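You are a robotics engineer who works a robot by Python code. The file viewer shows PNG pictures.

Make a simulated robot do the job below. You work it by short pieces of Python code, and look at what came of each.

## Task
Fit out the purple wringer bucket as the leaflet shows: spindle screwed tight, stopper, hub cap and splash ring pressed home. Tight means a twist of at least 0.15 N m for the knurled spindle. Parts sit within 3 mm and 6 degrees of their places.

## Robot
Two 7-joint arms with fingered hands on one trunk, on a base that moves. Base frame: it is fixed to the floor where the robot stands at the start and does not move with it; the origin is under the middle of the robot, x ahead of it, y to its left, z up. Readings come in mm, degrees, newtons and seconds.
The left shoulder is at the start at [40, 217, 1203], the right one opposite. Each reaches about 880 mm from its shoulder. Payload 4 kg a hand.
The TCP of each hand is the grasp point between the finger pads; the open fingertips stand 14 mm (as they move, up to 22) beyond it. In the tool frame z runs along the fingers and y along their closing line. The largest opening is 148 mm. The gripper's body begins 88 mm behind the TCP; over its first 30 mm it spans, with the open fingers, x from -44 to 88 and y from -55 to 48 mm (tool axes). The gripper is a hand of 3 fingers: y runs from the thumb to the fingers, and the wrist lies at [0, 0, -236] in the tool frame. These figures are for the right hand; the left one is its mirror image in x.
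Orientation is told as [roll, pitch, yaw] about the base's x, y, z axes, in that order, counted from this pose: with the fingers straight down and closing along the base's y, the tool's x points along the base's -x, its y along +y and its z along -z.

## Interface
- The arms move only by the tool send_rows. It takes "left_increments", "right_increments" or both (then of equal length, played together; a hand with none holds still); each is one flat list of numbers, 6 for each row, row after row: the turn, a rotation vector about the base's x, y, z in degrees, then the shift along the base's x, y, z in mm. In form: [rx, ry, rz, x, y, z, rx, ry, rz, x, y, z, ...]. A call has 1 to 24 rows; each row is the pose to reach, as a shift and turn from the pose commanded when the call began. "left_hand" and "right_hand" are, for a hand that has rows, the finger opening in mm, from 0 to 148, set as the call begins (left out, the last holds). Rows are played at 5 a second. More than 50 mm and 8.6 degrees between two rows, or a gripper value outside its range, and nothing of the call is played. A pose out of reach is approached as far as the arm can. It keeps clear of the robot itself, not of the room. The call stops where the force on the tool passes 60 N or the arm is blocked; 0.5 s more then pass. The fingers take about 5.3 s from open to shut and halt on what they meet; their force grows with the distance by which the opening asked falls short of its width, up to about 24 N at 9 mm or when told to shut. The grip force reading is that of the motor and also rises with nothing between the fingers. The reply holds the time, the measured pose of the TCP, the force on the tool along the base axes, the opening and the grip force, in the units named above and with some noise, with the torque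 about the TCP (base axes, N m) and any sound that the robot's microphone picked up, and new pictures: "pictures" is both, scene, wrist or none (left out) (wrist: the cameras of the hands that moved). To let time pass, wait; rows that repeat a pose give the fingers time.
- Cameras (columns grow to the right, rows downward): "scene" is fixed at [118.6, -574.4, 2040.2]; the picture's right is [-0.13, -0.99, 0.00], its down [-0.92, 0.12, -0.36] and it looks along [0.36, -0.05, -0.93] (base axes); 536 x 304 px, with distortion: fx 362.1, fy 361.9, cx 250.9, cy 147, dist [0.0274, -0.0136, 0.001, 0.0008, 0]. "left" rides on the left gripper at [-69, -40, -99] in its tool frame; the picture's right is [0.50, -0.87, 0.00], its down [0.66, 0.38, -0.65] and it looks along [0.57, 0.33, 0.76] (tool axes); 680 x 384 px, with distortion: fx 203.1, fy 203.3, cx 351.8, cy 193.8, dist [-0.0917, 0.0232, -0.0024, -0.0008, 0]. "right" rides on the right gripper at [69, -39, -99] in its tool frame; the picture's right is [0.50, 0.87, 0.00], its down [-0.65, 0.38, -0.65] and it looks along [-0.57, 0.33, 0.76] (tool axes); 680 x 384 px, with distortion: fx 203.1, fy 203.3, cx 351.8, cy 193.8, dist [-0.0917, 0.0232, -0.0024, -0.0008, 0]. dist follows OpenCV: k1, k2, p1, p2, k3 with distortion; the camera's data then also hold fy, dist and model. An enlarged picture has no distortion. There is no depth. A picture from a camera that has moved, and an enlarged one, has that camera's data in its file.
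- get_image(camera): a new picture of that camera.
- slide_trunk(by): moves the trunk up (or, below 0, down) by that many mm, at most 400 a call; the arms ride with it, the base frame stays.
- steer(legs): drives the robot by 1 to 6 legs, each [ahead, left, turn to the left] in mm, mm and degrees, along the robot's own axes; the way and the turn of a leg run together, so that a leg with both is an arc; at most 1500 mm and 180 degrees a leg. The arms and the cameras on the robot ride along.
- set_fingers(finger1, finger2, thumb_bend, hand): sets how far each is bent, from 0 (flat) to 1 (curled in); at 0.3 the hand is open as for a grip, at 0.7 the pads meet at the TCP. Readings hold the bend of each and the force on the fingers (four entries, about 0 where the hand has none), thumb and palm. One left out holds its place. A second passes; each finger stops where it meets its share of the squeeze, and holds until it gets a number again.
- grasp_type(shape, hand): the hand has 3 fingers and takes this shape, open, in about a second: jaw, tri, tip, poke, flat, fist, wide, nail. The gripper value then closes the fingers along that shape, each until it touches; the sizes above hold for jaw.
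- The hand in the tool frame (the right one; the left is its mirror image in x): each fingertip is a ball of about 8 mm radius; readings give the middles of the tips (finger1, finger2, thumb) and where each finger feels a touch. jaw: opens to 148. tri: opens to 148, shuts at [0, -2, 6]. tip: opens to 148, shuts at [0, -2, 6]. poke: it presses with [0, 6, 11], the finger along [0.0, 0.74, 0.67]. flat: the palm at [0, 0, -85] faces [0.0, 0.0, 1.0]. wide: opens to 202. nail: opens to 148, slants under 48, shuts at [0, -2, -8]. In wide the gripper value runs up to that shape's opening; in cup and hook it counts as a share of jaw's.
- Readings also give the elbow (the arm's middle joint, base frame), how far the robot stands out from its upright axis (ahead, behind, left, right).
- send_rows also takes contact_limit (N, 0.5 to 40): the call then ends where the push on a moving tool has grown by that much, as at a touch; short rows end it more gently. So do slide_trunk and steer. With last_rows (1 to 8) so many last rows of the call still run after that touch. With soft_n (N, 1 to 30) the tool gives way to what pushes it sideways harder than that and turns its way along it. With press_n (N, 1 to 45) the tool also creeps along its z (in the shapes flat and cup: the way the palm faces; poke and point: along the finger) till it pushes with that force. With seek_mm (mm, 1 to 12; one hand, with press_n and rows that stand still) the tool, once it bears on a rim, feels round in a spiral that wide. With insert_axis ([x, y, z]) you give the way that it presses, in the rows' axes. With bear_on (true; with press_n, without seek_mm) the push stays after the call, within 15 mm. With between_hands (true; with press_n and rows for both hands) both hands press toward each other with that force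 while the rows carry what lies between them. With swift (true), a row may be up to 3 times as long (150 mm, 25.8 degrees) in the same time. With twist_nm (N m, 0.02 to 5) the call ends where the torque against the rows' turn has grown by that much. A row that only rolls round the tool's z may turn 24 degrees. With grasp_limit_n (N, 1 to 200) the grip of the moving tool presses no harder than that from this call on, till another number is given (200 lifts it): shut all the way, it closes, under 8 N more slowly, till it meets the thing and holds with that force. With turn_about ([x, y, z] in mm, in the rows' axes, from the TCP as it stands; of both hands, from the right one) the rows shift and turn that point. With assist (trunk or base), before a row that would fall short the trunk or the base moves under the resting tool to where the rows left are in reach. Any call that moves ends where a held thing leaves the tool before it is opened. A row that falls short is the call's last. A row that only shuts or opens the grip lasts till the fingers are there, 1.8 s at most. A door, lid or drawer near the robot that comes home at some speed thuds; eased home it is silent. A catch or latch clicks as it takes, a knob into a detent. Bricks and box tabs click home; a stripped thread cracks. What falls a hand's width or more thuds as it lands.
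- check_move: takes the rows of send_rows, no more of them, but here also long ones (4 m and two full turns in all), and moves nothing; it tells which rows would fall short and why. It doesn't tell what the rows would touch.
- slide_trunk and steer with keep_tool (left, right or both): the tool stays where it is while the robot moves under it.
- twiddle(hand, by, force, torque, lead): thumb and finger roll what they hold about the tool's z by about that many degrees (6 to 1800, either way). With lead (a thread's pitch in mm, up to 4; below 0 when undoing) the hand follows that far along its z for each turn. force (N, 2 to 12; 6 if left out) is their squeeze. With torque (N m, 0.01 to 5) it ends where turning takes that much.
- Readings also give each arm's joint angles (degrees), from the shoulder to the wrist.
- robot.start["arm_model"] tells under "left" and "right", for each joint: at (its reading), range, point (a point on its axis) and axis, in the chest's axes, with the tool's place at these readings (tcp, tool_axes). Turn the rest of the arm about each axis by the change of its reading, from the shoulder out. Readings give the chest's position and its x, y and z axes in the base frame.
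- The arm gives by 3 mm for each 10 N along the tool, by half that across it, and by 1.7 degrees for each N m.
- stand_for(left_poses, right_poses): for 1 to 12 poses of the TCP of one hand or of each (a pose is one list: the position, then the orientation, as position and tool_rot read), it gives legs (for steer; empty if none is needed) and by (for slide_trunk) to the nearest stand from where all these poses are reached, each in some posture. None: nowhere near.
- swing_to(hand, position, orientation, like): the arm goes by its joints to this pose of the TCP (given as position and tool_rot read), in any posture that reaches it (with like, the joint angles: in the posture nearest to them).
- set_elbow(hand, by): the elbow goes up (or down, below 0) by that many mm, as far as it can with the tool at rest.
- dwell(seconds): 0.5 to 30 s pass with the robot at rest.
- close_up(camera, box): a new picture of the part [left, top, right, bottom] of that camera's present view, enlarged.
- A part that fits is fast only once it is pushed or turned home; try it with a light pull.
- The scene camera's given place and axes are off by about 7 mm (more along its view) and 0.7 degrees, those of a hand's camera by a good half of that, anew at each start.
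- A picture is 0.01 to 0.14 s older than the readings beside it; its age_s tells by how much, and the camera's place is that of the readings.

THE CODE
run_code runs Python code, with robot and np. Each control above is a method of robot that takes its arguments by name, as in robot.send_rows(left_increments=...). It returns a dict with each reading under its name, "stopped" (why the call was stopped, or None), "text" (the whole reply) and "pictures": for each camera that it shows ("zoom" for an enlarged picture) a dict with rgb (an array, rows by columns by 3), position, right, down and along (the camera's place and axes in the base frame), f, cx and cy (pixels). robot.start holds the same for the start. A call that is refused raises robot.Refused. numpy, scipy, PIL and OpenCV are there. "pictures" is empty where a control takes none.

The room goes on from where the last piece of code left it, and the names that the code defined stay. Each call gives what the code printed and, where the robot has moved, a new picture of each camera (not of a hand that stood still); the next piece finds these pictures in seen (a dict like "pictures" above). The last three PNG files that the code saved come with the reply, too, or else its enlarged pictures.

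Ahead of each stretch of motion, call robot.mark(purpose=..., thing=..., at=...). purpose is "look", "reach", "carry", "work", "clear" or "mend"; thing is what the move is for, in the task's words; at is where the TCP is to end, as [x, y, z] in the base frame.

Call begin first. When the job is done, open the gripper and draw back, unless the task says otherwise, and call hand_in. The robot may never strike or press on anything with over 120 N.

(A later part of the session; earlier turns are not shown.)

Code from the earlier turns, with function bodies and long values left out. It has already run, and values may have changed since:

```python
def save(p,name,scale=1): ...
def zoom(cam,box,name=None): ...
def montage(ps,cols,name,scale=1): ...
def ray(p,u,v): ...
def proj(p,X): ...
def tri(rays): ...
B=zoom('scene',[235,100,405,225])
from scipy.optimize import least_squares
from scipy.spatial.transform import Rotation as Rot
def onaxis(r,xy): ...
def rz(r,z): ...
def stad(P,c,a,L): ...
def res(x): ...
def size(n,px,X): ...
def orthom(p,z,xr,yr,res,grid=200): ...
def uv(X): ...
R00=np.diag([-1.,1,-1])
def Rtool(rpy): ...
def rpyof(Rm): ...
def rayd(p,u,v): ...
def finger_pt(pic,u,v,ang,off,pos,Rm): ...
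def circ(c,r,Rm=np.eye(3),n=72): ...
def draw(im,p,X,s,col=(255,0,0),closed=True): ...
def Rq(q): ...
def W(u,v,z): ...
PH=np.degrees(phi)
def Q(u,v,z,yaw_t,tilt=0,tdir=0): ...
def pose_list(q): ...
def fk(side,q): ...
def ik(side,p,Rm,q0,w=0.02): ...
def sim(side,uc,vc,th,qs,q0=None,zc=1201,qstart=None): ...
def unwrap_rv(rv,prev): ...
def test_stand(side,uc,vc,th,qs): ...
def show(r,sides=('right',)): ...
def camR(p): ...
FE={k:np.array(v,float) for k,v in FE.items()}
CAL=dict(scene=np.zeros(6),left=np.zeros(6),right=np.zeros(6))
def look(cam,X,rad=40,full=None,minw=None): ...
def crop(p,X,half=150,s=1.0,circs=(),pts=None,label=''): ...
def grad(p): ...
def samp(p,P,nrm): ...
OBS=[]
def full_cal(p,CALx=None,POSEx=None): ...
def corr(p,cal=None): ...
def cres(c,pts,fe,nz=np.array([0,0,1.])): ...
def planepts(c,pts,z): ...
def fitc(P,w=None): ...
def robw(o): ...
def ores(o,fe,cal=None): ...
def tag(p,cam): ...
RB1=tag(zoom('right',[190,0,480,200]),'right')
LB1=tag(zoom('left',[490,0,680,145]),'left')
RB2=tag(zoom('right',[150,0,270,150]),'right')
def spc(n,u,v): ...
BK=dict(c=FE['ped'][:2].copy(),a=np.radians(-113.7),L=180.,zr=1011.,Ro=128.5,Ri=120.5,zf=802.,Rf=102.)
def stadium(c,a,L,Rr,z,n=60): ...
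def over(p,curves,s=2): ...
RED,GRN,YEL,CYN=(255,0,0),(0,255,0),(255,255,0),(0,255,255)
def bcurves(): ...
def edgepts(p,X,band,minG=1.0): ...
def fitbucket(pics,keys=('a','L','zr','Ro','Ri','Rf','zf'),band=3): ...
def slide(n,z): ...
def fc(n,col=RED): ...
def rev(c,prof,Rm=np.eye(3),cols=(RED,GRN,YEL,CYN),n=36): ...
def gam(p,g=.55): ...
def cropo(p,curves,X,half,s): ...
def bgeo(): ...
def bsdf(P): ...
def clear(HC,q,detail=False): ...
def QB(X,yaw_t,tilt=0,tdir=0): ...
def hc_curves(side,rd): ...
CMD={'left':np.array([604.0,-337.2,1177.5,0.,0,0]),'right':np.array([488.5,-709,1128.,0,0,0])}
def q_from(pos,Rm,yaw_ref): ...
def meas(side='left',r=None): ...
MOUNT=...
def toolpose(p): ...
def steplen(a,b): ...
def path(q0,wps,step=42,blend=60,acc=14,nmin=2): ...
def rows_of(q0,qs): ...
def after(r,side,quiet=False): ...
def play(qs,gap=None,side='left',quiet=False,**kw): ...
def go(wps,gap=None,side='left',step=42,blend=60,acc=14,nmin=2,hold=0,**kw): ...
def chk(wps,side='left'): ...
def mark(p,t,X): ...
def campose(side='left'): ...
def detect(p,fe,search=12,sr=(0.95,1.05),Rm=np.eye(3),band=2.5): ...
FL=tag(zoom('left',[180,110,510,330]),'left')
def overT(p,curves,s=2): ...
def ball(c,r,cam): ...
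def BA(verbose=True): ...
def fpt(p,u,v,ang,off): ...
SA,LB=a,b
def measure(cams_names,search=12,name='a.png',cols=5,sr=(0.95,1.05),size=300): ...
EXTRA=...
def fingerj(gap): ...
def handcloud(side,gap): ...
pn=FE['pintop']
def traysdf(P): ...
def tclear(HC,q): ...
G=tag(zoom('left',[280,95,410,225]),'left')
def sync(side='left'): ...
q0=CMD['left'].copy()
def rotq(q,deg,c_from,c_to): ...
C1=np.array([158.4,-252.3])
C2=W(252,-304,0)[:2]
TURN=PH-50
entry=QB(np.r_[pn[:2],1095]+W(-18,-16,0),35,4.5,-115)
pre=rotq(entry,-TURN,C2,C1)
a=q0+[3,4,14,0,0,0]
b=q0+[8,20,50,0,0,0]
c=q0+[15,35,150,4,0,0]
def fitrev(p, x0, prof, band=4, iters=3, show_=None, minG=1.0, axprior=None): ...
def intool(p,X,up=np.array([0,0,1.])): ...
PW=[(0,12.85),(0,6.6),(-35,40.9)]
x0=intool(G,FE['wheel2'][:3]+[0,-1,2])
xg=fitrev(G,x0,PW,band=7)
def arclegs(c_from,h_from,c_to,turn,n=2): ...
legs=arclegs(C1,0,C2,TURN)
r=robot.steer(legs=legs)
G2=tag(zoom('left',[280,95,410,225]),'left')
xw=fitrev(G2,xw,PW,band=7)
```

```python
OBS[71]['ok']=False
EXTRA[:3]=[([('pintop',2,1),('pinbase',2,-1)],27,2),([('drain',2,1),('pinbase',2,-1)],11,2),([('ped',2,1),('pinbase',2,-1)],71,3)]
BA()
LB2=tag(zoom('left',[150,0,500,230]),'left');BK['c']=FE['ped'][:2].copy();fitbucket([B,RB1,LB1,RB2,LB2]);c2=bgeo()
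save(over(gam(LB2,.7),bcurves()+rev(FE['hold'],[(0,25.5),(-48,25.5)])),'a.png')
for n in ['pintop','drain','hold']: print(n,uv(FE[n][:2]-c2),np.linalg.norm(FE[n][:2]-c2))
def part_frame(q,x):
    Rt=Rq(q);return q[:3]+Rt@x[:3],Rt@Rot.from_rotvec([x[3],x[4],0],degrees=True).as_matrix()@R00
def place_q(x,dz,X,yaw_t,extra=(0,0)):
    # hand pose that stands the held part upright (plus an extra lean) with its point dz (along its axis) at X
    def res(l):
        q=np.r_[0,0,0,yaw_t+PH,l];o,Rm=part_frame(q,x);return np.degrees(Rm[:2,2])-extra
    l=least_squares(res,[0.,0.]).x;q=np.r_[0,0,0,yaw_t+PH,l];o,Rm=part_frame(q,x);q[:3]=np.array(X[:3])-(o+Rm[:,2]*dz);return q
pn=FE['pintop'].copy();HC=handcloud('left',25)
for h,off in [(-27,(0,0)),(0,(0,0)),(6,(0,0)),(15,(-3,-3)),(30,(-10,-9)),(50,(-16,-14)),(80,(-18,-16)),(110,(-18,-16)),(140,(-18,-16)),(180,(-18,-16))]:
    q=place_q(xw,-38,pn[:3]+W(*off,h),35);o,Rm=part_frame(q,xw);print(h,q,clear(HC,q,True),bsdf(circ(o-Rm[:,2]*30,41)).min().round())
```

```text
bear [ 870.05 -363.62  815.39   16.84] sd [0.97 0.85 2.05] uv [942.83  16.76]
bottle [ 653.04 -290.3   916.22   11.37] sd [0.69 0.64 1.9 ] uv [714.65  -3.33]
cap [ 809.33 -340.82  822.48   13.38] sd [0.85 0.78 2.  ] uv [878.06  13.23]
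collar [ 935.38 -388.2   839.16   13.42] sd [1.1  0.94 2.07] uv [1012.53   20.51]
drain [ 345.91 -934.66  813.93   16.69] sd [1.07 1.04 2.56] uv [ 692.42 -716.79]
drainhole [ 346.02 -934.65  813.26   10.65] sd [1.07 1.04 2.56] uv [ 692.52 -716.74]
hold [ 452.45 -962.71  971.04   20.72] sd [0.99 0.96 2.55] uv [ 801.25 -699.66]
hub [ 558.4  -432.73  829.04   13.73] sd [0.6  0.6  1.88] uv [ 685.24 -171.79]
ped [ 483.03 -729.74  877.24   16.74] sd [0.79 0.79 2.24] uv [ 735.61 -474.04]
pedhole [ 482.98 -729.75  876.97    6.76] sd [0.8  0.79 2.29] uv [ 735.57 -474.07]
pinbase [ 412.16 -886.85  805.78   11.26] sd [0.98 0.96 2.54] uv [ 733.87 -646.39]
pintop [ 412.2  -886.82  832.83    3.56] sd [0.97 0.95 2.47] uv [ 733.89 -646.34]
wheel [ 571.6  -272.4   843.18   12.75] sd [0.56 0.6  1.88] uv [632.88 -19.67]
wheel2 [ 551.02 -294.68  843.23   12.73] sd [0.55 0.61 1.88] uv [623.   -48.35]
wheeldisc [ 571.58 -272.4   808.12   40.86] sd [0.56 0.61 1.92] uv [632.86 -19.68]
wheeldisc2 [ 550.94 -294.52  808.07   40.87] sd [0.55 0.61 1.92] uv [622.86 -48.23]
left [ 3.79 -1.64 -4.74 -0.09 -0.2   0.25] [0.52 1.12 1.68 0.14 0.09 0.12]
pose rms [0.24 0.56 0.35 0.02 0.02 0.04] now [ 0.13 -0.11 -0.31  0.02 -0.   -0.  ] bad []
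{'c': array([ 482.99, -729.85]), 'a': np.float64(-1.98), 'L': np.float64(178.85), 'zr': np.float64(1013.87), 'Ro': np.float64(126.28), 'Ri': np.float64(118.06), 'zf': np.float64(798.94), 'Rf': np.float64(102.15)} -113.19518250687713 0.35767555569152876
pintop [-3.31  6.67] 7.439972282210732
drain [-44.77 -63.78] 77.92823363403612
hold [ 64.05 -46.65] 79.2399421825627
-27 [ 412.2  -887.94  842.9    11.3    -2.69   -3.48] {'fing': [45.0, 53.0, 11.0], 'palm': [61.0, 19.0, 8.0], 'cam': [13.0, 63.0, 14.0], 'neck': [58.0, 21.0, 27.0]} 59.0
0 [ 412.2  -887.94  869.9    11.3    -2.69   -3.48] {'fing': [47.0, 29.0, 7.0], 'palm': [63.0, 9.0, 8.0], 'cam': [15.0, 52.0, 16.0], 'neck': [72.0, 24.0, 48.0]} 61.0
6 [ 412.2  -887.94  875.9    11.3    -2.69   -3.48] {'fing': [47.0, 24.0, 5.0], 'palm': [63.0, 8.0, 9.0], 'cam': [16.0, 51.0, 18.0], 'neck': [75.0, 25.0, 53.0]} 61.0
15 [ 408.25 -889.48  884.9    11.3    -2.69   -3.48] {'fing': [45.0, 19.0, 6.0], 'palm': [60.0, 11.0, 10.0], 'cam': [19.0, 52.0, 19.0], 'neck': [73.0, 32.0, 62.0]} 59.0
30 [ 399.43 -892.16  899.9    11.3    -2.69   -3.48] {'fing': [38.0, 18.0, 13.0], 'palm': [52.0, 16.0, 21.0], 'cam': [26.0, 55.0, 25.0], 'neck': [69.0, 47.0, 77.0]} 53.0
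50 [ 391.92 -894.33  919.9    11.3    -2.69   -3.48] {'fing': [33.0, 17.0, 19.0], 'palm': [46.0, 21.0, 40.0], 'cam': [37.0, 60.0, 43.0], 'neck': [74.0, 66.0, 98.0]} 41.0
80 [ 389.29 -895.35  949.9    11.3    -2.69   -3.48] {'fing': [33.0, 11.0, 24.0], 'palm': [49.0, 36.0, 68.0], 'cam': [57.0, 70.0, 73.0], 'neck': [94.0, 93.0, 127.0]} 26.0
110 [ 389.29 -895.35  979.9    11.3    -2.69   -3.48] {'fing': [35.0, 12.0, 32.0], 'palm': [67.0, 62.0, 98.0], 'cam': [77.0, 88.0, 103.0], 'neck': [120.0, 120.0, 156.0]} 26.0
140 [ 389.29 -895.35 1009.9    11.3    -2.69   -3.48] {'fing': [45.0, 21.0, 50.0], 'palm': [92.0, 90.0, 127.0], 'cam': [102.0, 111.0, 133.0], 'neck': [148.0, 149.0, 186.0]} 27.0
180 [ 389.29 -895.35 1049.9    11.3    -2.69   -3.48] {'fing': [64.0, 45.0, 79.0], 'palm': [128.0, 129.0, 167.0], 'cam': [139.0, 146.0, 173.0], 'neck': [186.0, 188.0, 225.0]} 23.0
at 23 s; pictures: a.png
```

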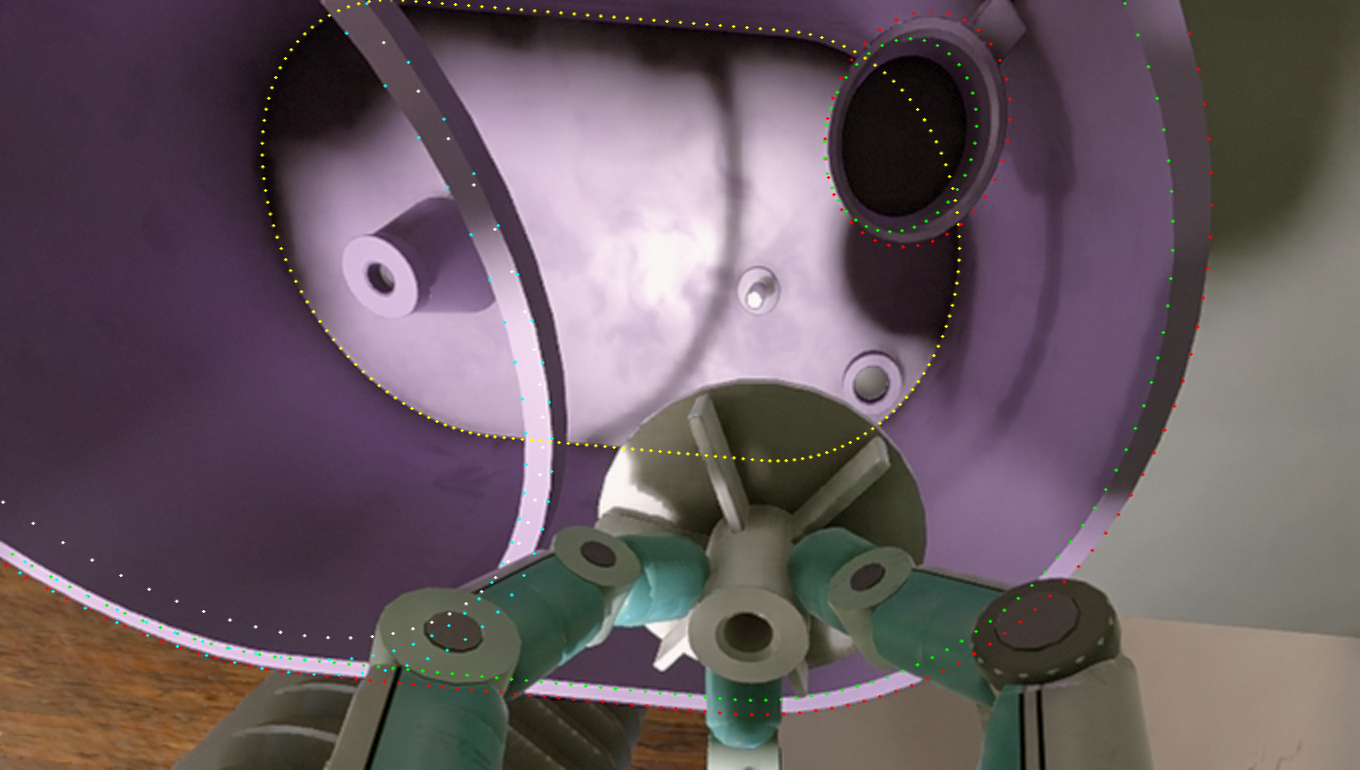

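```python
wp=[place_q(xw,-38,pn[:3]+W(*off,h),35) for h,off in [(170,(-18,-20)),(70,(-18,-19)),(20,(-7,-6))]]
print(chk(wp+[place_q(xw,-38,pn[:3]+W(0,0,-27),35)]))
mark('carry','rinse wheel',[412.2,-887.9,843])
r=go(wp,step=30,acc=8,blend=25);campose()
measure([('left',['ped','drain','drainhole'])],search=4,cols=4,size=400)
G2=tag(zoom('left',[280,95,410,225]),'left');xw=fitrev(G2,xw,PW,band=7,show_='b.png')
```

```text
every row is in reach
t 25.4 stopped: None
left pos [405.1, -890.2, 890.3] rot [2.9, -3.5, 11.0] F [0.8, -0.3, 0.2] T [-0.01, 0.02, 0.03]
  gap 23.3 grip 9.7 ff [8.6, 9.9, 0.0, 0.0, 8.1, 0.1] tips [[-15.4, 9.6, 6.1], [15.2, 10.4, 5.2], [0.3, -18.6, 5.4]]
  j [89.8, 22.4, -104.6, 75.0, -115.7, 96.1, 18.6] elbow [528.2, -664.1, 1196.3]
  extra {'left_touch': [[-9.8, 5.4, 4.8], [9.8, 7.2, 5.8], [0.0, -13.9, 5.3]], "left joints allow a turn about the tool's z of": [190.0, -170.0]}
  meas-cmd [ 1.72  0.42  0.4  -0.21 -0.19 -0.04]
cam-cmd [ 0.36  0.21 -0.05  0.   -0.23 -0.07]
in hand [-1.11  0.77 -1.98  4.07  3.24] med 0.176 223
at 25 s; pictures: scene, left, a.png, b.png
```

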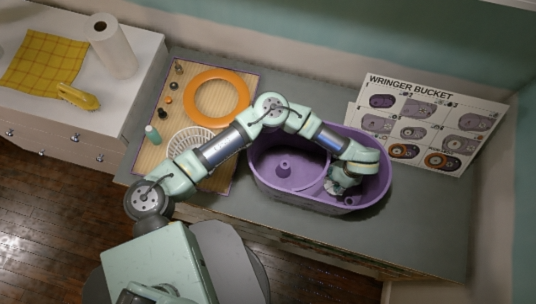

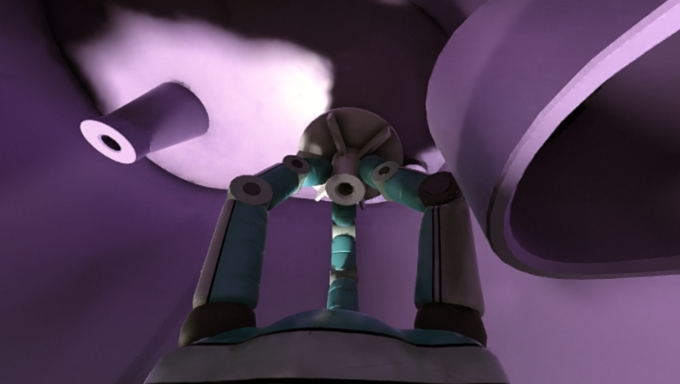

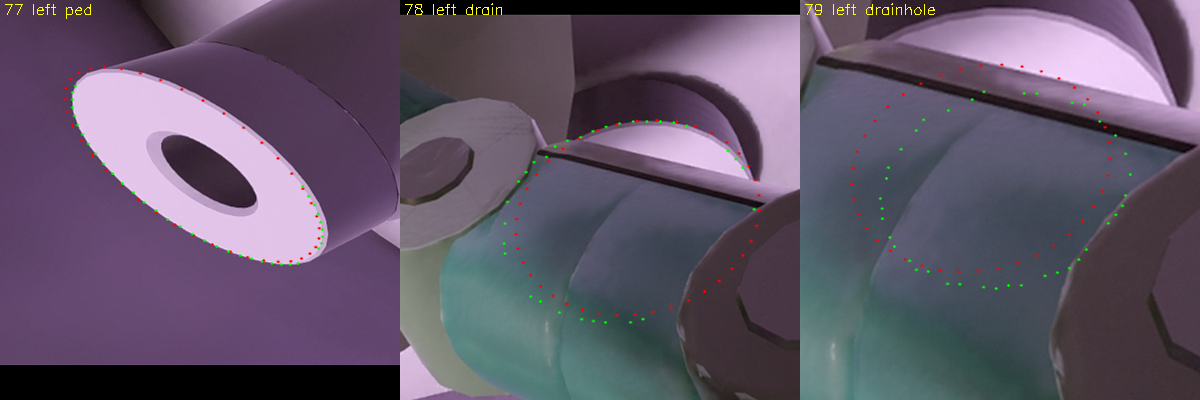

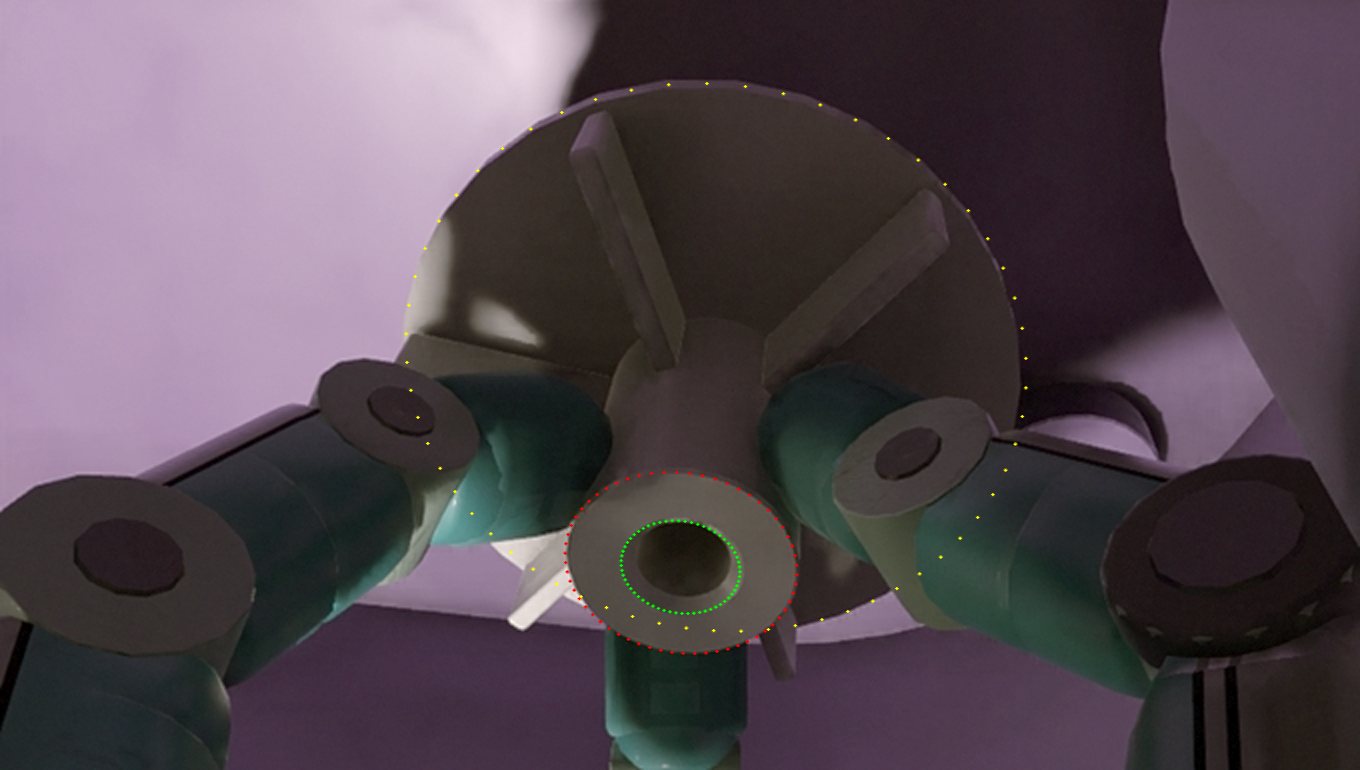

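```python
OBS[78]['ok']=OBS[79]['ok']=False;OBS[77]['s']=2
BA(['pintop']);pn=FE['pintop'].copy()
def truepose(side='left'):
    p=tag(robot.get_image(camera=side)['pictures'][side],side);pt,Rt=toolpose(p)
    c1=corr(p);c0=corr(p,CAL[side]);D=camR(c1)@camR(c0).T
    q=q_from(c1['position']+D@(pt-c0['position']),D@Rt,CMD[side][3]);print('true-cmd',q-CMD[side]);return q
CMD['left']=truepose()
xw=np.array([-0.45,1.1,-0.9,3.5,3.3])
wp=[place_q(xw,-38,pn[:3]+[0,0,h],35) for h in (9,-31)]
mark('carry','rinse wheel',wp[-1]+[0,0,4,0,0,0])
r=go(wp,step=4,acc=3,blend=4,contact_limit=3);q=campose();o,Rm=part_frame(q,xw);print('bottom',o-38*Rm[:,2],FE['pinbase'])
G2=tag(zoom('left',[280,95,410,225]),'left');fitrev(gam(G2,.6),xw,PW,band=7,show_='b.png')
```

```text
pintop [ 411.97 -886.76  832.9     3.56] sd [0.84 0.85 2.25] uv [ 733.65 -646.38]
left [ 3.8  -1.68 -4.91 -0.11 -0.22  0.26] [0.52 1.12 1.65 0.13 0.08 0.11]
pose rms [0.23 0.52 0.33 0.02 0.02 0.04] now [-0.07 -0.14 -0.21  0.01 -0.01  0.  ] bad []
true-cmd [ 0.62  0.2   0.02 -0.   -0.23 -0.07]
t 29.1 stopped: stopped in row 15 (left hand): the force on the tool changed by as much as was asked; the commanded pose now lies on the row's line, as far along as the tool got
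left pos [413.5, -887.9, 842.2] rot [3.2, -3.1, 11.2] F [1.3, 0.3, 1.7] T [0.01, 0.01, 0.01]
  gap 23.7 grip 11.8 ff [11.6, 10.9, 0.1, 0.0, 9.2, 0.0] tips [[-13.5, 9.0, 4.6], [15.2, 10.4, 5.2], [0.3, -18.6, 5.4]]
  j [84.8, 22.3, -104.8, 72.1, -116.7, 91.6, 18.5] elbow [526.9, -663.8, 1159.8]
  extra {'left_touch': [[-10.2, 5.8, 4.8], [10.0, 7.8, 6.1], [0.2, -13.2, 4.8]], "left joints allow a turn about the tool's z of": [190.0, -170.0], 'stopped in row 15 (left hand)': "the force on the tool changed by as much as was asked; the commanded pose now lies on the row's line, as far along as the tool got"}
  meas-cmd [0. 0. 0. 0. 0. 0.]
cam-cmd [-2.68  0.09  0.76  0.04  0.06 -0.01]
bottom [ 410.88 -886.92  805.95] [ 411.93 -886.79  805.88   11.26]
in hand [-1.06  1.1  -2.62  2.92  3.11] med 0.189 212
at 29 s; pictures: scene, left, b.png
```

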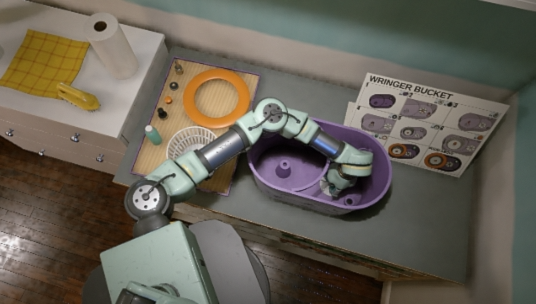

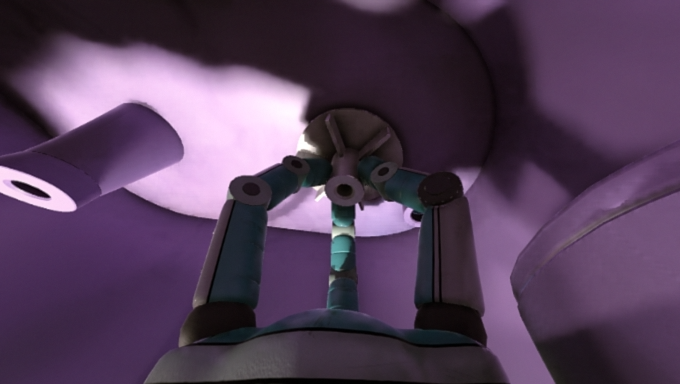

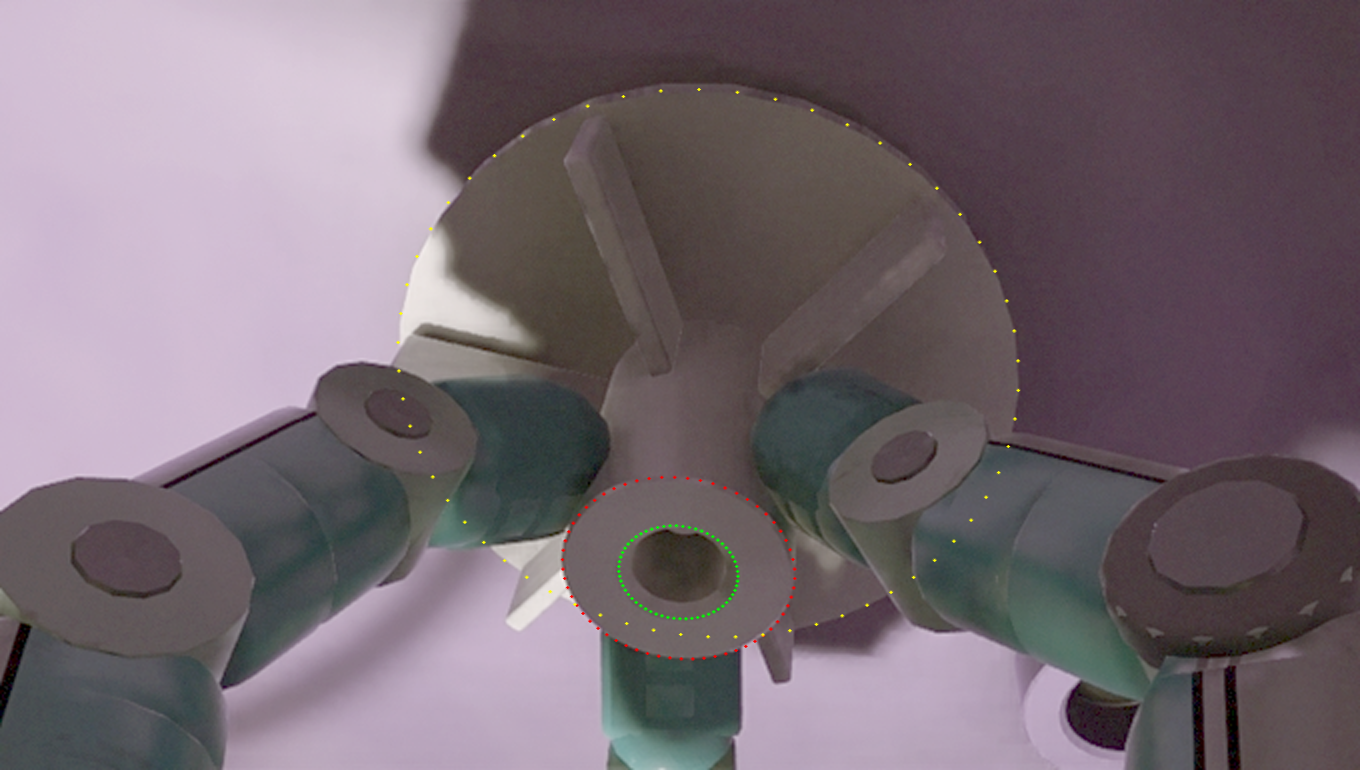

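```python
BK['zf']=803;BK['Rf']=101.3
dr=FE['drain'].copy();td=np.degrees(np.arctan2(*uv(c2-dr[:2])[::-1]));print('td',td)
def stop_grasp(t,d,zc=-8.5):
    # stopper pose in the tool frame: hand leans t deg toward the thumb, knob d mm off centre toward the two fingers
    Rm=Rot.from_rotvec([t,0,0],degrees=True).as_matrix();up=Rm@[0,0,-1]
    rA=d/2+np.sqrt(18.3**2-.75*d*d);rT=18.3/np.cos(np.radians(t))-d
    hA=(rA/2-d)*up[1];hT=(-rT-d)*up[1]
    top=np.array([0,d,6])+up*((hA+hT)/2-zc)
    return np.r_[top,t,0],[2*(rA-8),2*(rA-8),2*(rT-8)],hA-hT
for t,d in [(10,3),(13,0),(13,3),(13,5),(16,0),(16,3),(19,0),(19,3)]:
    x,g,dh=stop_grasp(t,d);H=handcloud('left',g)
    print(t,d,'dh',round(dh,1),x,[ (e,round(clear(H,place_q(x,-43,dr[:3]+[0,0,2],td+90,e*np.array([np.cos(np.radians(td+PH)),np.sin(np.radians(td+PH))]))),1)) for e in (0,2,4,6)])
x,g,dh=stop_grasp(15,3);H=handcloud('left',g);print(clear(H,place_q(x,-43,dr[:3],td+90,2*np.array([.86,.52])),True))
H0=handcloud('left',0)
for t in (0,5,10,15): print(t,clear(H0,QB(dr[:3]+[0,0,43+13],td+90,t,td),True))
```

```text
td 54.792727950409514
10 3 dh 4.4 [ 0.    4.3  -1.36 10.    0.  ] [(0, np.float64(-2.1)), (2, np.float64(0.6)), (4, np.float64(3.3)), (6, np.float64(5.9))]
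13 0 dh 6.3 [ 0.    1.67 -1.23 13.    0.  ] [(0, np.float64(-1.6)), (2, np.float64(1.1)), (4, np.float64(3.8)), (6, np.float64(6.2))]
13 3 dh 5.8 [ 0.    4.61 -0.97 13.    0.  ] [(0, np.float64(0.3)), (2, np.float64(3.0)), (4, np.float64(5.7)), (6, np.float64(7.9))]
13 5 dh 5.4 [ 0.    6.57 -0.79 13.    0.  ] [(0, np.float64(1.7)), (2, np.float64(4.3)), (4, np.float64(7.0)), (6, np.float64(9.2))]
16 0 dh 7.8 [ 0.    1.97 -0.86 16.    0.  ] [(0, np.float64(0.8)), (2, np.float64(3.5)), (4, np.float64(5.4)), (6, np.float64(7.2))]
16 3 dh 7.1 [ 0.    4.88 -0.55 16.    0.  ] [(0, np.float64(2.7)), (2, np.float64(5.3)), (4, np.float64(7.1)), (6, np.float64(6.5))]
19 0 dh 9.3 [ 0.    2.23 -0.47 19.    0.  ] [(0, np.float64(2.7)), (2, np.float64(4.6)), (4, np.float64(5.7)), (6, np.float64(0.6))]
19 3 dh 8.5 [ 0.    5.1  -0.11 19.    0.  ] [(0, np.float64(4.5)), (2, np.float64(6.3)), (4, np.float64(4.5)), (6, np.float64(-1.3))]
{'fing': [4.0, 79.0, 41.0], 'palm': [21.0, 42.0, 14.0], 'cam': [35.0, 38.0, 94.0], 'neck': [55.0, 20.0, 31.0]}
0 {'fing': [-4.0, 83.0, 52.0], 'palm': [-4.0, 72.0, 38.0], 'cam': [16.0, 39.0, 104.0], 'neck': [6.0, 85.0, 67.0]}
5 {'fing': [-1.0, 78.0, 49.0], 'palm': [-4.0, 62.0, 31.0], 'cam': [22.0, 34.0, 100.0], 'neck': [19.0, 70.0, 59.0]}
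10 {'fing': [2.0, 75.0, 47.0], 'palm': [4.0, 52.0, 26.0], 'cam': [27.0, 29.0, 97.0], 'neck': [32.0, 55.0, 52.0]}
15 {'fing': [6.0, 73.0, 45.0], 'palm': [13.0, 43.0, 20.0], 'cam': [31.0, 26.0, 96.0], 'neck': [45.0, 41.0, 45.0]}
at 29 s; pictures: none, as the robot has not moved
```

```python
CMD['left']=campose();q0=CMD['left'].copy();H=handcloud('left',33)
def off(q,du=0,dv=0,dz=0,dyaw=0): o=np.array(q,float);o[:3]+=W(du,dv,dz);o[3]+=dyaw;return o
wp=[off(q0,-1,0,22),off(q0,-19,-17,62),off(q0,-19,-22,205)]
qs=np.vstack([[q0,q0],path(q0,wp,step=32,acc=7,blend=[8,20])]);print(len(qs),[round(clear(H,q)) for q in qs])
FE['stopper'][:3]=[749.2,-318,858.7]
xs,gs,_=stop_grasp(14,3);gq=place_q(xs,0,FE['stopper'],97);print(gq)
wp2=[Q(850,-400,1060,65,6,-60),Q(850,-110,1000,90,13,0),off(gq,8,0,75)]
print(chk(wp+wp2+[gq]),len(path(wp[-1],wp2,blend=150)))
```

```text
cam-cmd [-2.68  0.09  0.76  0.04  0.06 -0.01]
13 [8, 8, 8, 8, 11, 19, 17, 11, 17, 25, 35, 43, 46]
[ 753.38 -319.25  856.75   73.3    13.41   -4.02]
every row is in reach 20
at 29 s; pictures: scene
```

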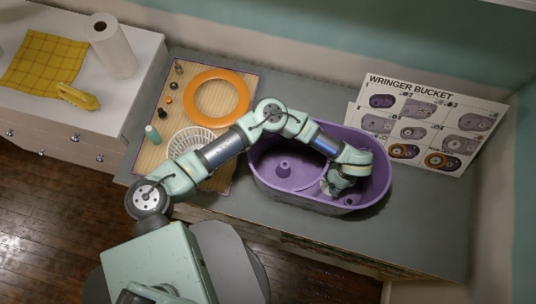

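```python
mark('clear','rinse wheel',wp[-1])
r=play(qs[1:],gap=33);campose()
FE['wheel3']=np.r_[FE['pinbase'][:3]+[0,0,38],12.8];FE['wheeldisc3']=np.r_[FE['pinbase'][:3]+[0,0,3],40.9]
measure([('left',['wheel3','wheeldisc3','ped','drain','drainhole','hold'])],search=4,cols=3,size=400)
```

```text
t 33.0 stopped: None
left pos [385.3, -900.6, 1047.4] rot [3.0, -3.1, 11.1] F [1.2, 0.0, 0.5] T [0.01, 0.01, -0.01]
  gap 32.2 grip 0.0 ff [0.0, 0.1, 0.0, 0.0, 0.0, 0.0] tips [[-20.8, 11.7, 5.0], [20.7, 13.2, 6.3], [-0.4, -23.8, 6.6]]
  j [106.1, 19.3, -104.4, 71.8, -108.6, 110.4, 9.7] elbow [508.1, -665.6, 1292.5]
  extra {"left joints allow a turn about the tool's z of": [180.0, -190.0]}
  meas-cmd [ 0.72 -0.29 -0.56 -0.15 -0.11  0.21]
cam-cmd [ 0.02 -1.09 -0.55 -0.13  0.05  0.04]
at 33 s; pictures: scene, left, a.png
```

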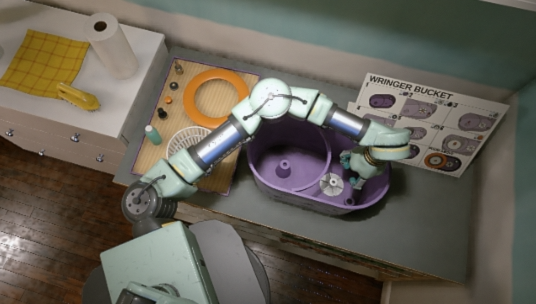

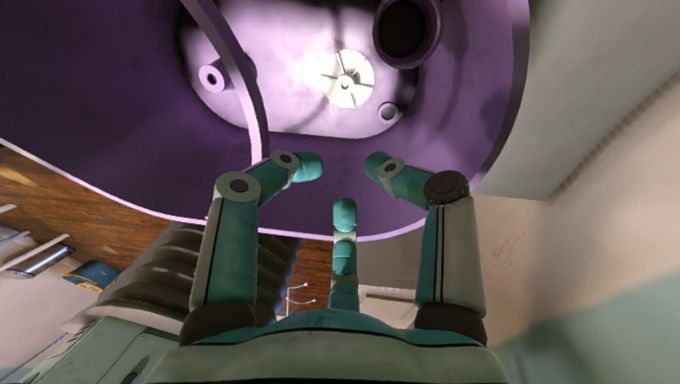

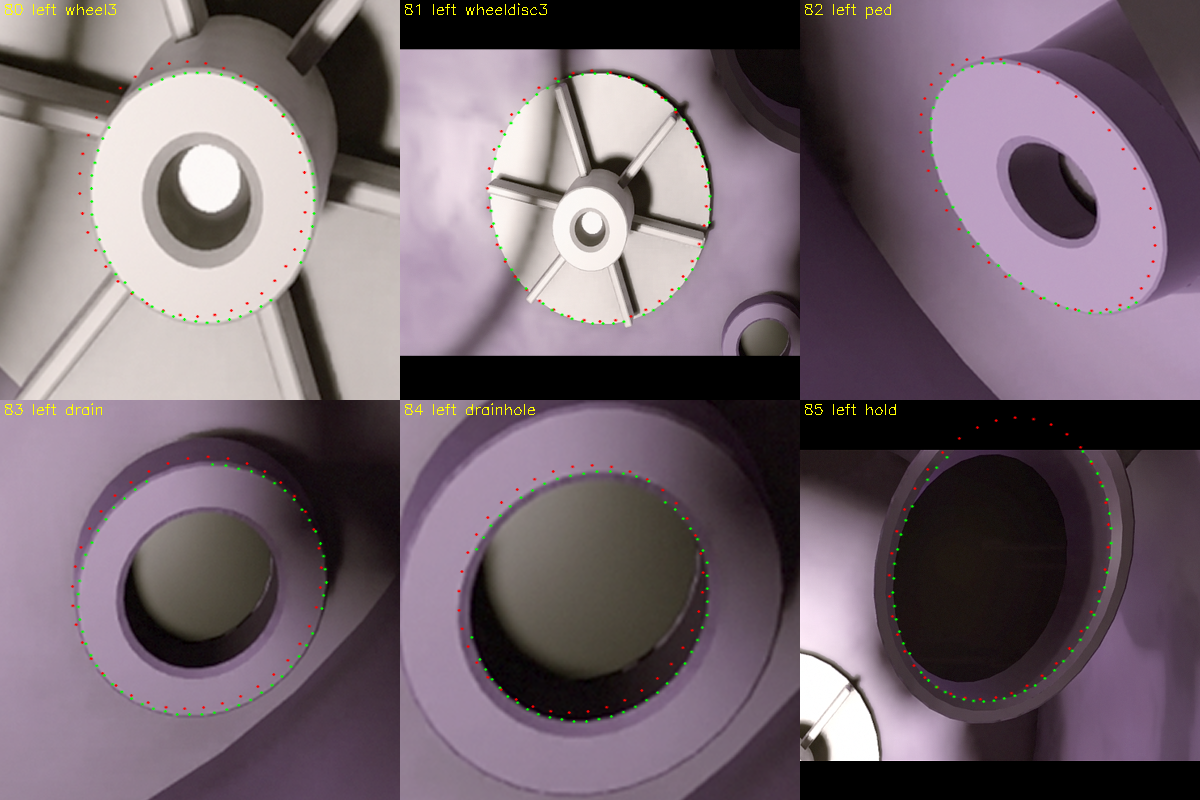

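```python
OBS[80]['ok']=OBS[81]['ok']=False;OBS[82]['s']=2
sync();mark('reach','stopper',gq)
r=go(wp2,gap=38,blend=150);campose()
PS=[(0,8.3),(-3.3,11),(-14,11),(-39,7),(-39,15.8),(-43,17.5),(-55,17.5)]
SP=look('left',FE['stopper'][:3]-[0,0,25],38);save(over(gam(SP,.5),rev(FE['stopper'],PS)),'b.png')
measure([('left',['cap','bear','bottle','collar'])],search=4,cols=4,size=300)
```

```text
cam-cmd [ 0.02 -1.09 -0.55 -0.13  0.05  0.04]
t 38.2 stopped: None
left pos [762.0, -322.5, 930.4] rot [14.4, 0.0, 73.3] F [0.3, 0.1, 0.0] T [-0.02, 0.03, 0.03]
  gap 37.6 grip 0.1 ff [0.0, 0.0, 0.0, 0.1, 0.0, 0.0] tips [[-22.9, 12.8, 6.4], [23.8, 14.1, 5.9], [-0.3, -26.8, 6.1]]
  j [105.3, 116.7, -103.3, 92.2, -134.7, 128.6, -11.4] elbow [614.9, -144.1, 1160.4]
  extra {"left joints allow a turn about the tool's z of": [170.0, -200.0]}
  meas-cmd [ 1.3  -0.03 -1.35  0.    0.38 -0.11]
cam-cmd [-0.5  -0.39  0.21 -0.07  0.52 -0.06]
not seen left collar
at 38 s; pictures: scene, left, b.png, a.png
```

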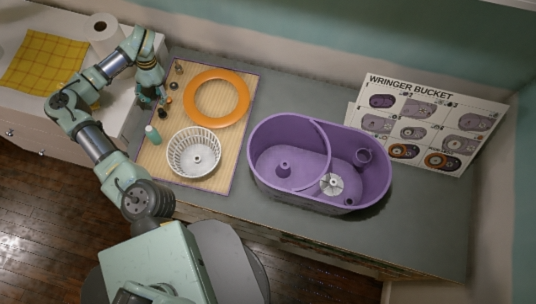

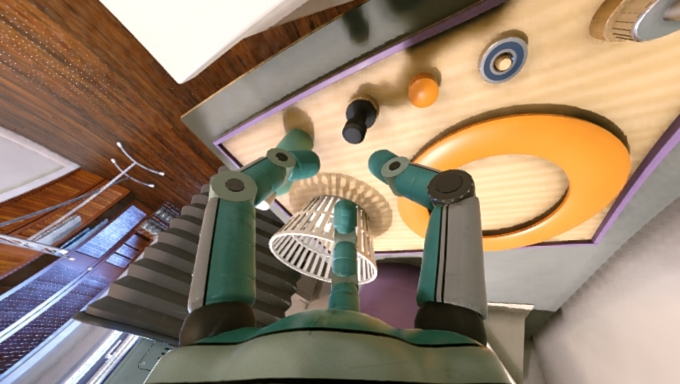

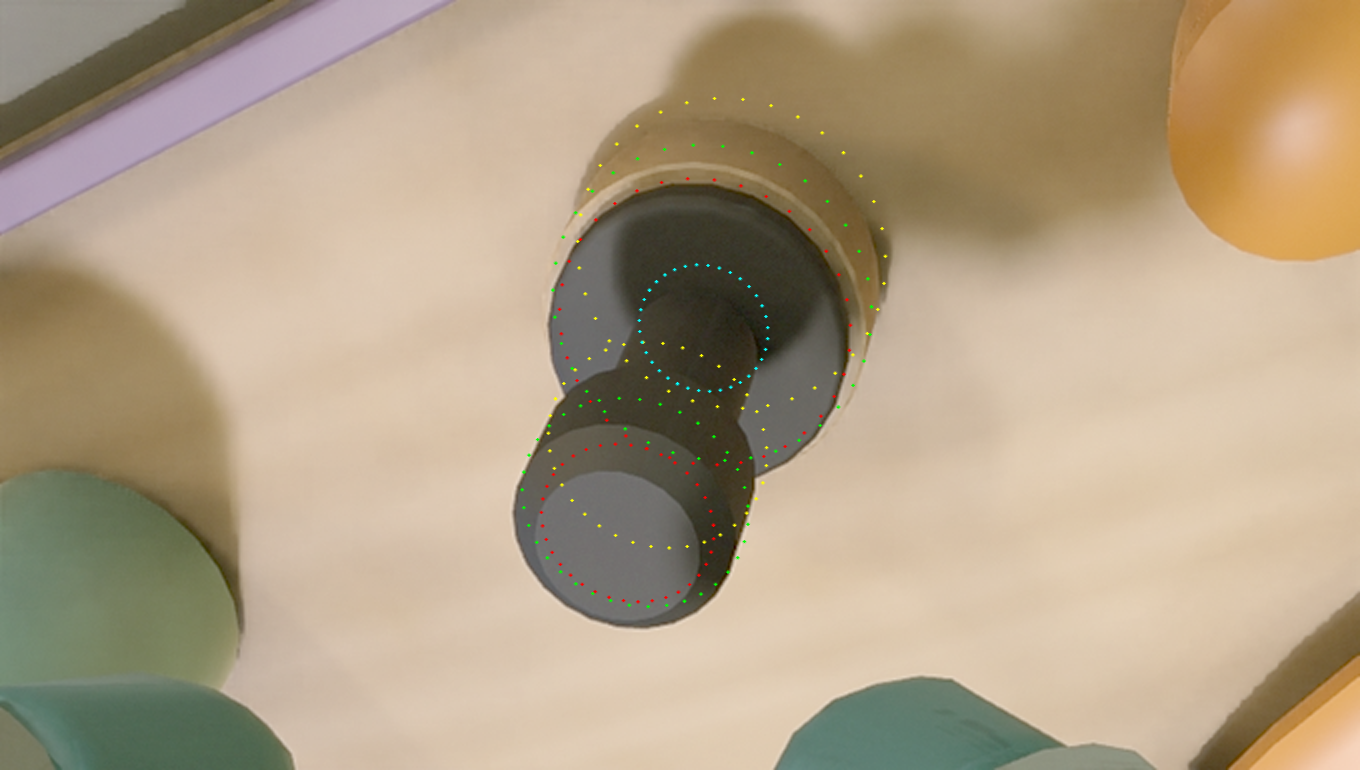

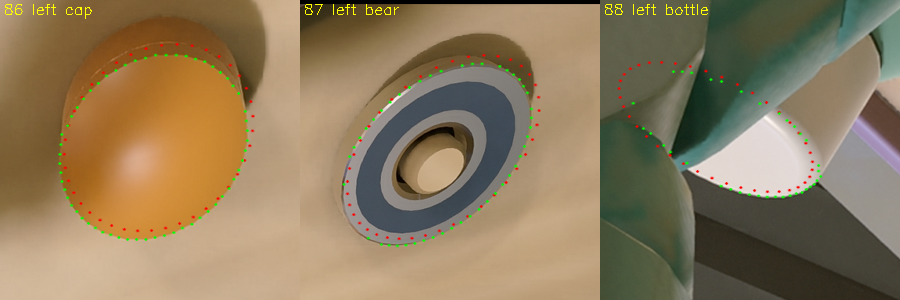

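```python
OBS[88]['ok']=False
BA(['cap'])
X,e=tri([ray(corr(SP),617/2,546/2),ray(corr(FL),1236/2,277/2),spc('cap',1141,279),ray(corr(LB),1103/2,437/2)]);print(X,e)
FE['stopper']=np.r_[X,7.7]
measure([(gam(SP,.5),['stopper'])],search=2,sr=(.93,1.05))
BA(['stopper'])
```

```text
cap [ 808.96 -341.03  823.42   13.39] sd [0.78 0.73 1.69] uv [877.81  12.89]
left [ 3.75 -1.26 -5.55 -0.11 -0.23  0.29] [0.52 1.08 1.51 0.12 0.07 0.11]
pose rms [0.31 0.48 0.41 0.03 0.02 0.03] now [ 0.11 -0.33 -0.79  0.03  0.01  0.01] bad []
[ 748.06 -318.16  858.24] [1.0740990158462262, 1.2824084425006184, 1.352906181220178, 1.1900020464082943]
stopper [ 746.85 -318.84  858.35    8.07] sd [37.1  16.35 59.16] uv [812.02   8.25]
left [ 3.75 -1.26 -5.55 -0.11 -0.23  0.29] [0.52 1.08 1.51 0.12 0.07 0.11]
pose rms [0.31 0.48 0.41 0.03 0.02 0.03] now [ 0.11 -0.33 -0.79  0.03  0.01  0.01] bad []
at 38 s; pictures: a.png
```

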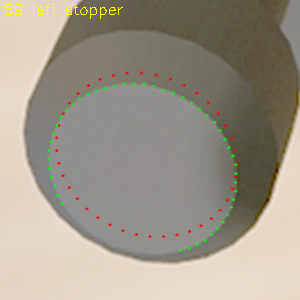

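```python
slide('stopper',X[2]);print(FE['stopper'])
PS=[(0,7.7),(-3.3,11),(-14,11),(-17,7),(-39,7),(-39,16),(-42,17.5),(-54,17.5)]
c_=FE['stopper'][:3]-[0,0,25]
montage([cropo(gam(p,.45),rev(FE['stopper'],PS),c_,330,s) for p,s in [(SP,2.2),(FL,7),(LB,5)]],3,'a.png')
```

```text
[ 746.78 -318.87  858.24    8.07]
at 38 s; pictures: a.png
```

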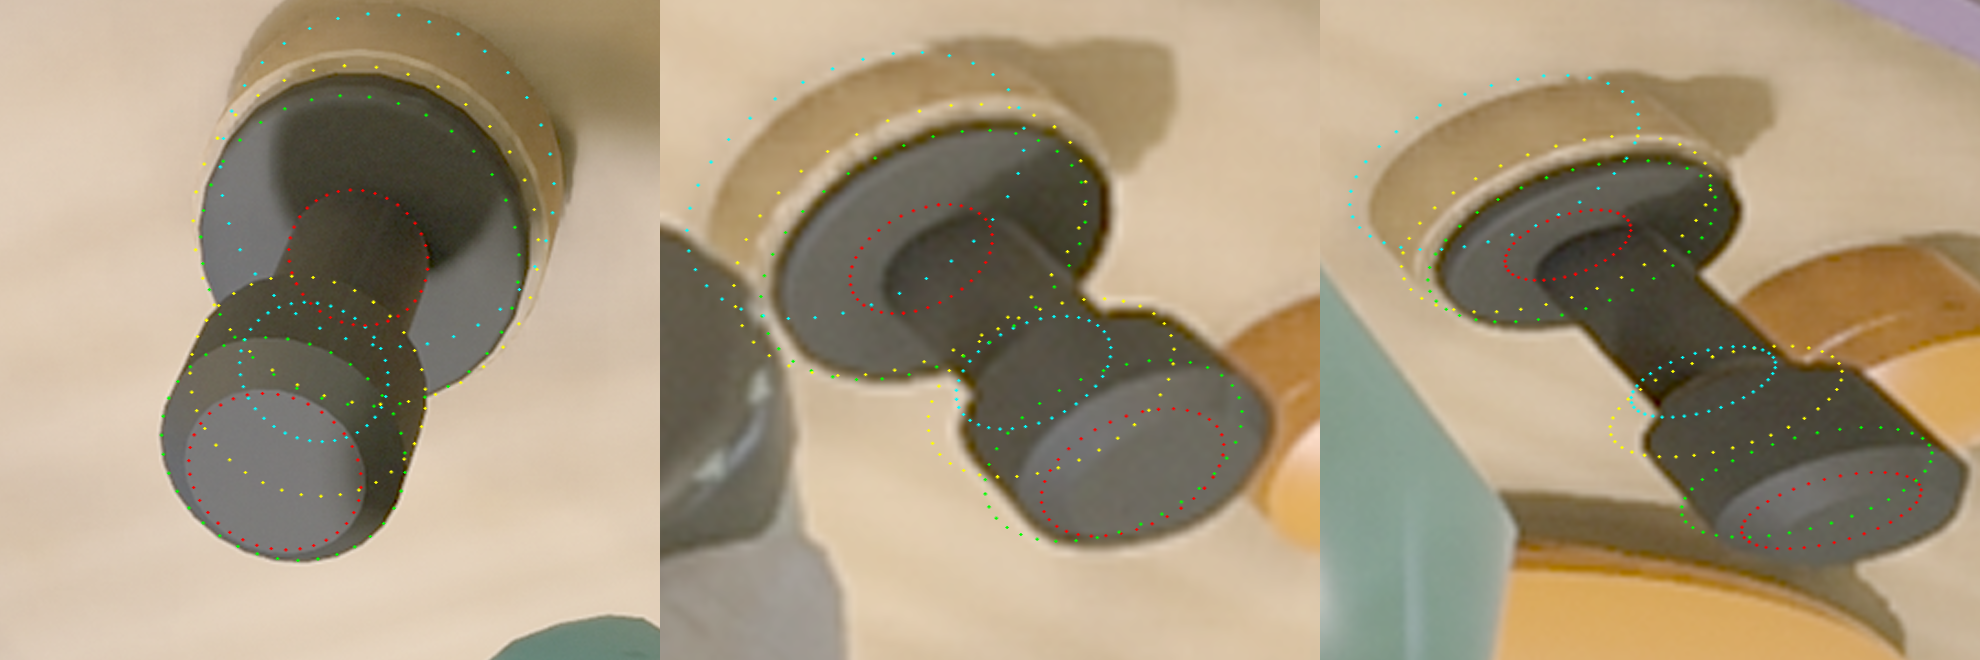

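```python
t1=proj(corr(FL),FE['stopper'][:3])+np.array([25,4])/7;t2=proj(corr(LB),FE['stopper'][:3])+np.array([32,16])/5
X,e=tri([ray(corr(SP),*proj(corr(SP),FE['stopper'][:3])),ray(corr(FL),*t1),ray(corr(LB),*t2)]);print(X,e)
slide('stopper',X[2]);print(FE['stopper'])
PS=[(0,8),(-3.3,11),(-14,11),(-17,7),(-39,7),(-39,16),(-43,17.5),(-55.5,17.5)]
c_=FE['stopper'][:3]-[0,0,25]
montage([cropo(gam(p,.45),rev(FE['stopper'],PS),c_,330,s) for p,s in [(SP,2.2),(FL,7),(LB,5)]],3,'a.png')
```

```text
[ 747.88 -318.27  860.11] [0.10998905303478909, 0.3295105104065355, 0.2799515171812433]
[ 747.95 -318.35  860.11    7.98]
at 38 s; pictures: a.png
```

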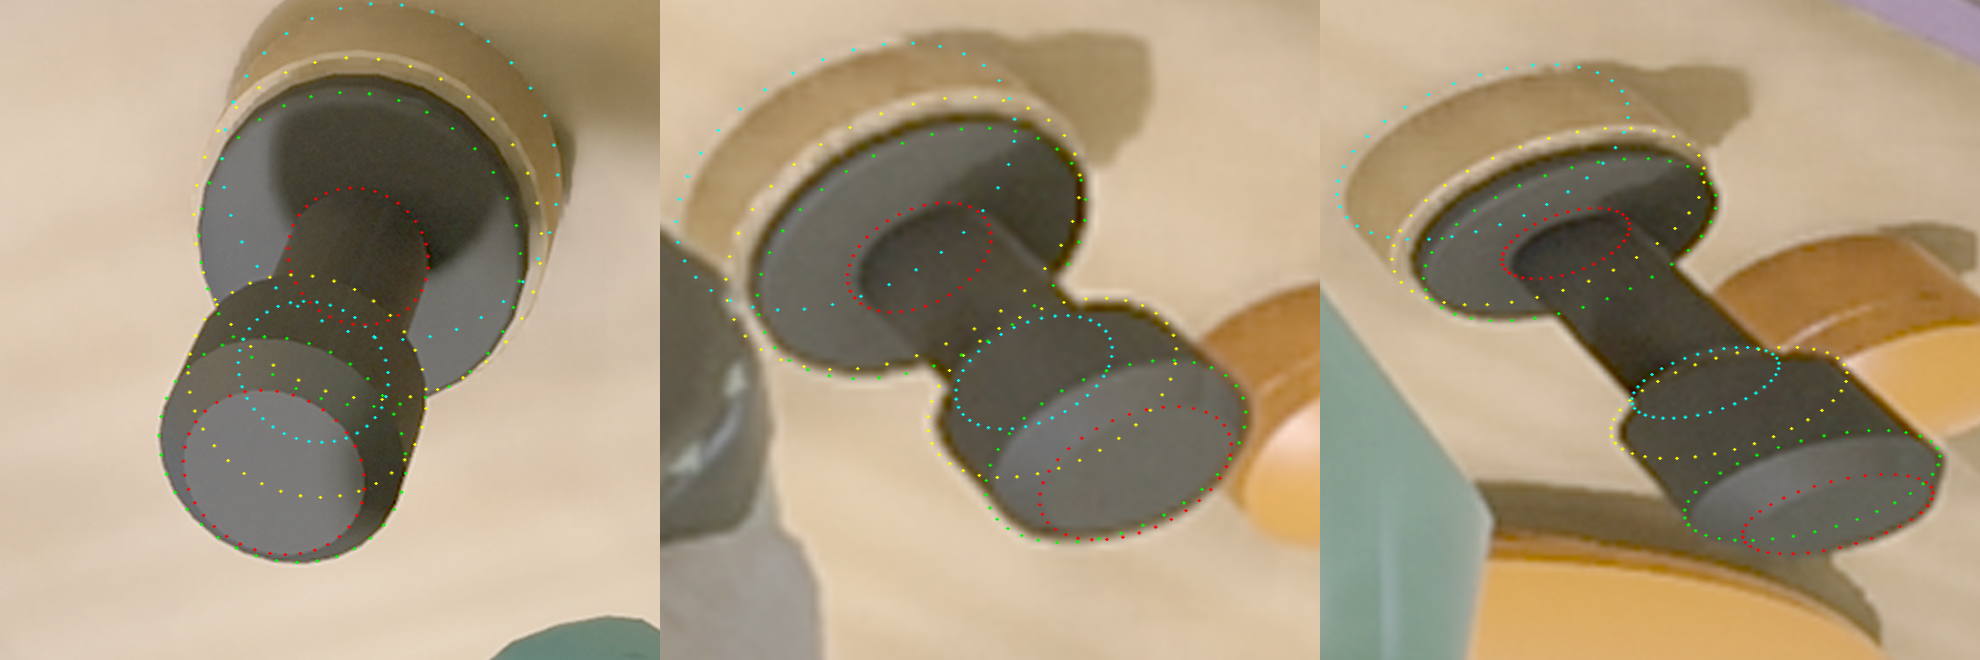

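```python
OBS[89]['ok']=False;FE['stopper'][2]=860.3
CMD['left']=truepose();gq=place_q(xs,0,FE['stopper'],97);H=handcloud('left',38);print(gq,tclear(H,gq))
mark('reach','stopper',gq)
r=go([off(gq,-1,0,25),gq],step=16,acc=6,blend=15);campose()
PSK=[(0,8),(-3.2,11),(-38.3,16.2)]
G=tag(zoom('left',[280,95,410,225]),'left');x0=intool(G,FE['stopper']);print(x0,xs)
xg=fitrev(gam(G,.5),x0,PSK,band=9,axprior=x0[3:])
def tipballs(r,side='left'):
    rr=r[side+'_finger_gap']/2+8;return [(ball([rr*np.cos(a),rr*np.sin(a),6],8,MOUNT[side][0]),CYN) for a in np.radians([150,30,-90])]
def revT(x,prof): return rev(x[:3],prof,Rot.from_rotvec([x[3],x[4],0],degrees=True).as_matrix()@R00,n=60)
save(overT(gam(G,.5),tipballs(r)+revT(xg,PSK)),'a.png')
```

```text
true-cmd [ 0.26  0.05  0.41 -0.07  0.49 -0.07]
[ 752.13 -319.61  858.35   73.3    13.41   -4.02] [79.2 63.4]
t 40.0 stopped: None
left pos [752.3, -317.8, 857.1] rot [14.0, 0.0, 73.2] F [0.6, 0.1, 0.8] T [-0.01, 0.03, -0.02]
  gap 37.6 grip 0.0 ff [0.0, 0.0, 0.1, 0.0, 0.0, 0.0] tips [[-22.9, 12.8, 6.4], [23.8, 14.1, 5.9], [-0.3, -26.8, 6.1]]
  j [114.4, 119.2, -118.6, 91.8, -133.4, 117.0, -5.7] elbow [609.1, -137.5, 1124.5]
  extra {"left joints allow a turn about the tool's z of": [180.0, -190.0]}
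  meas-cmd [ 0.17  1.81 -1.25 -0.1  -0.01 -0.02]
cam-cmd [-0.47  1.58 -0.4  -0.06  0.02  0.04]
[ 1.39  3.92 -1.44 14.01 -0.06] [ 0.    4.7  -0.83 14.    0.  ]
in hand [ 0.4   4.36 -1.24 15.15 -0.92] med 0.114 236
at 40 s; pictures: scene, left, a.png
```

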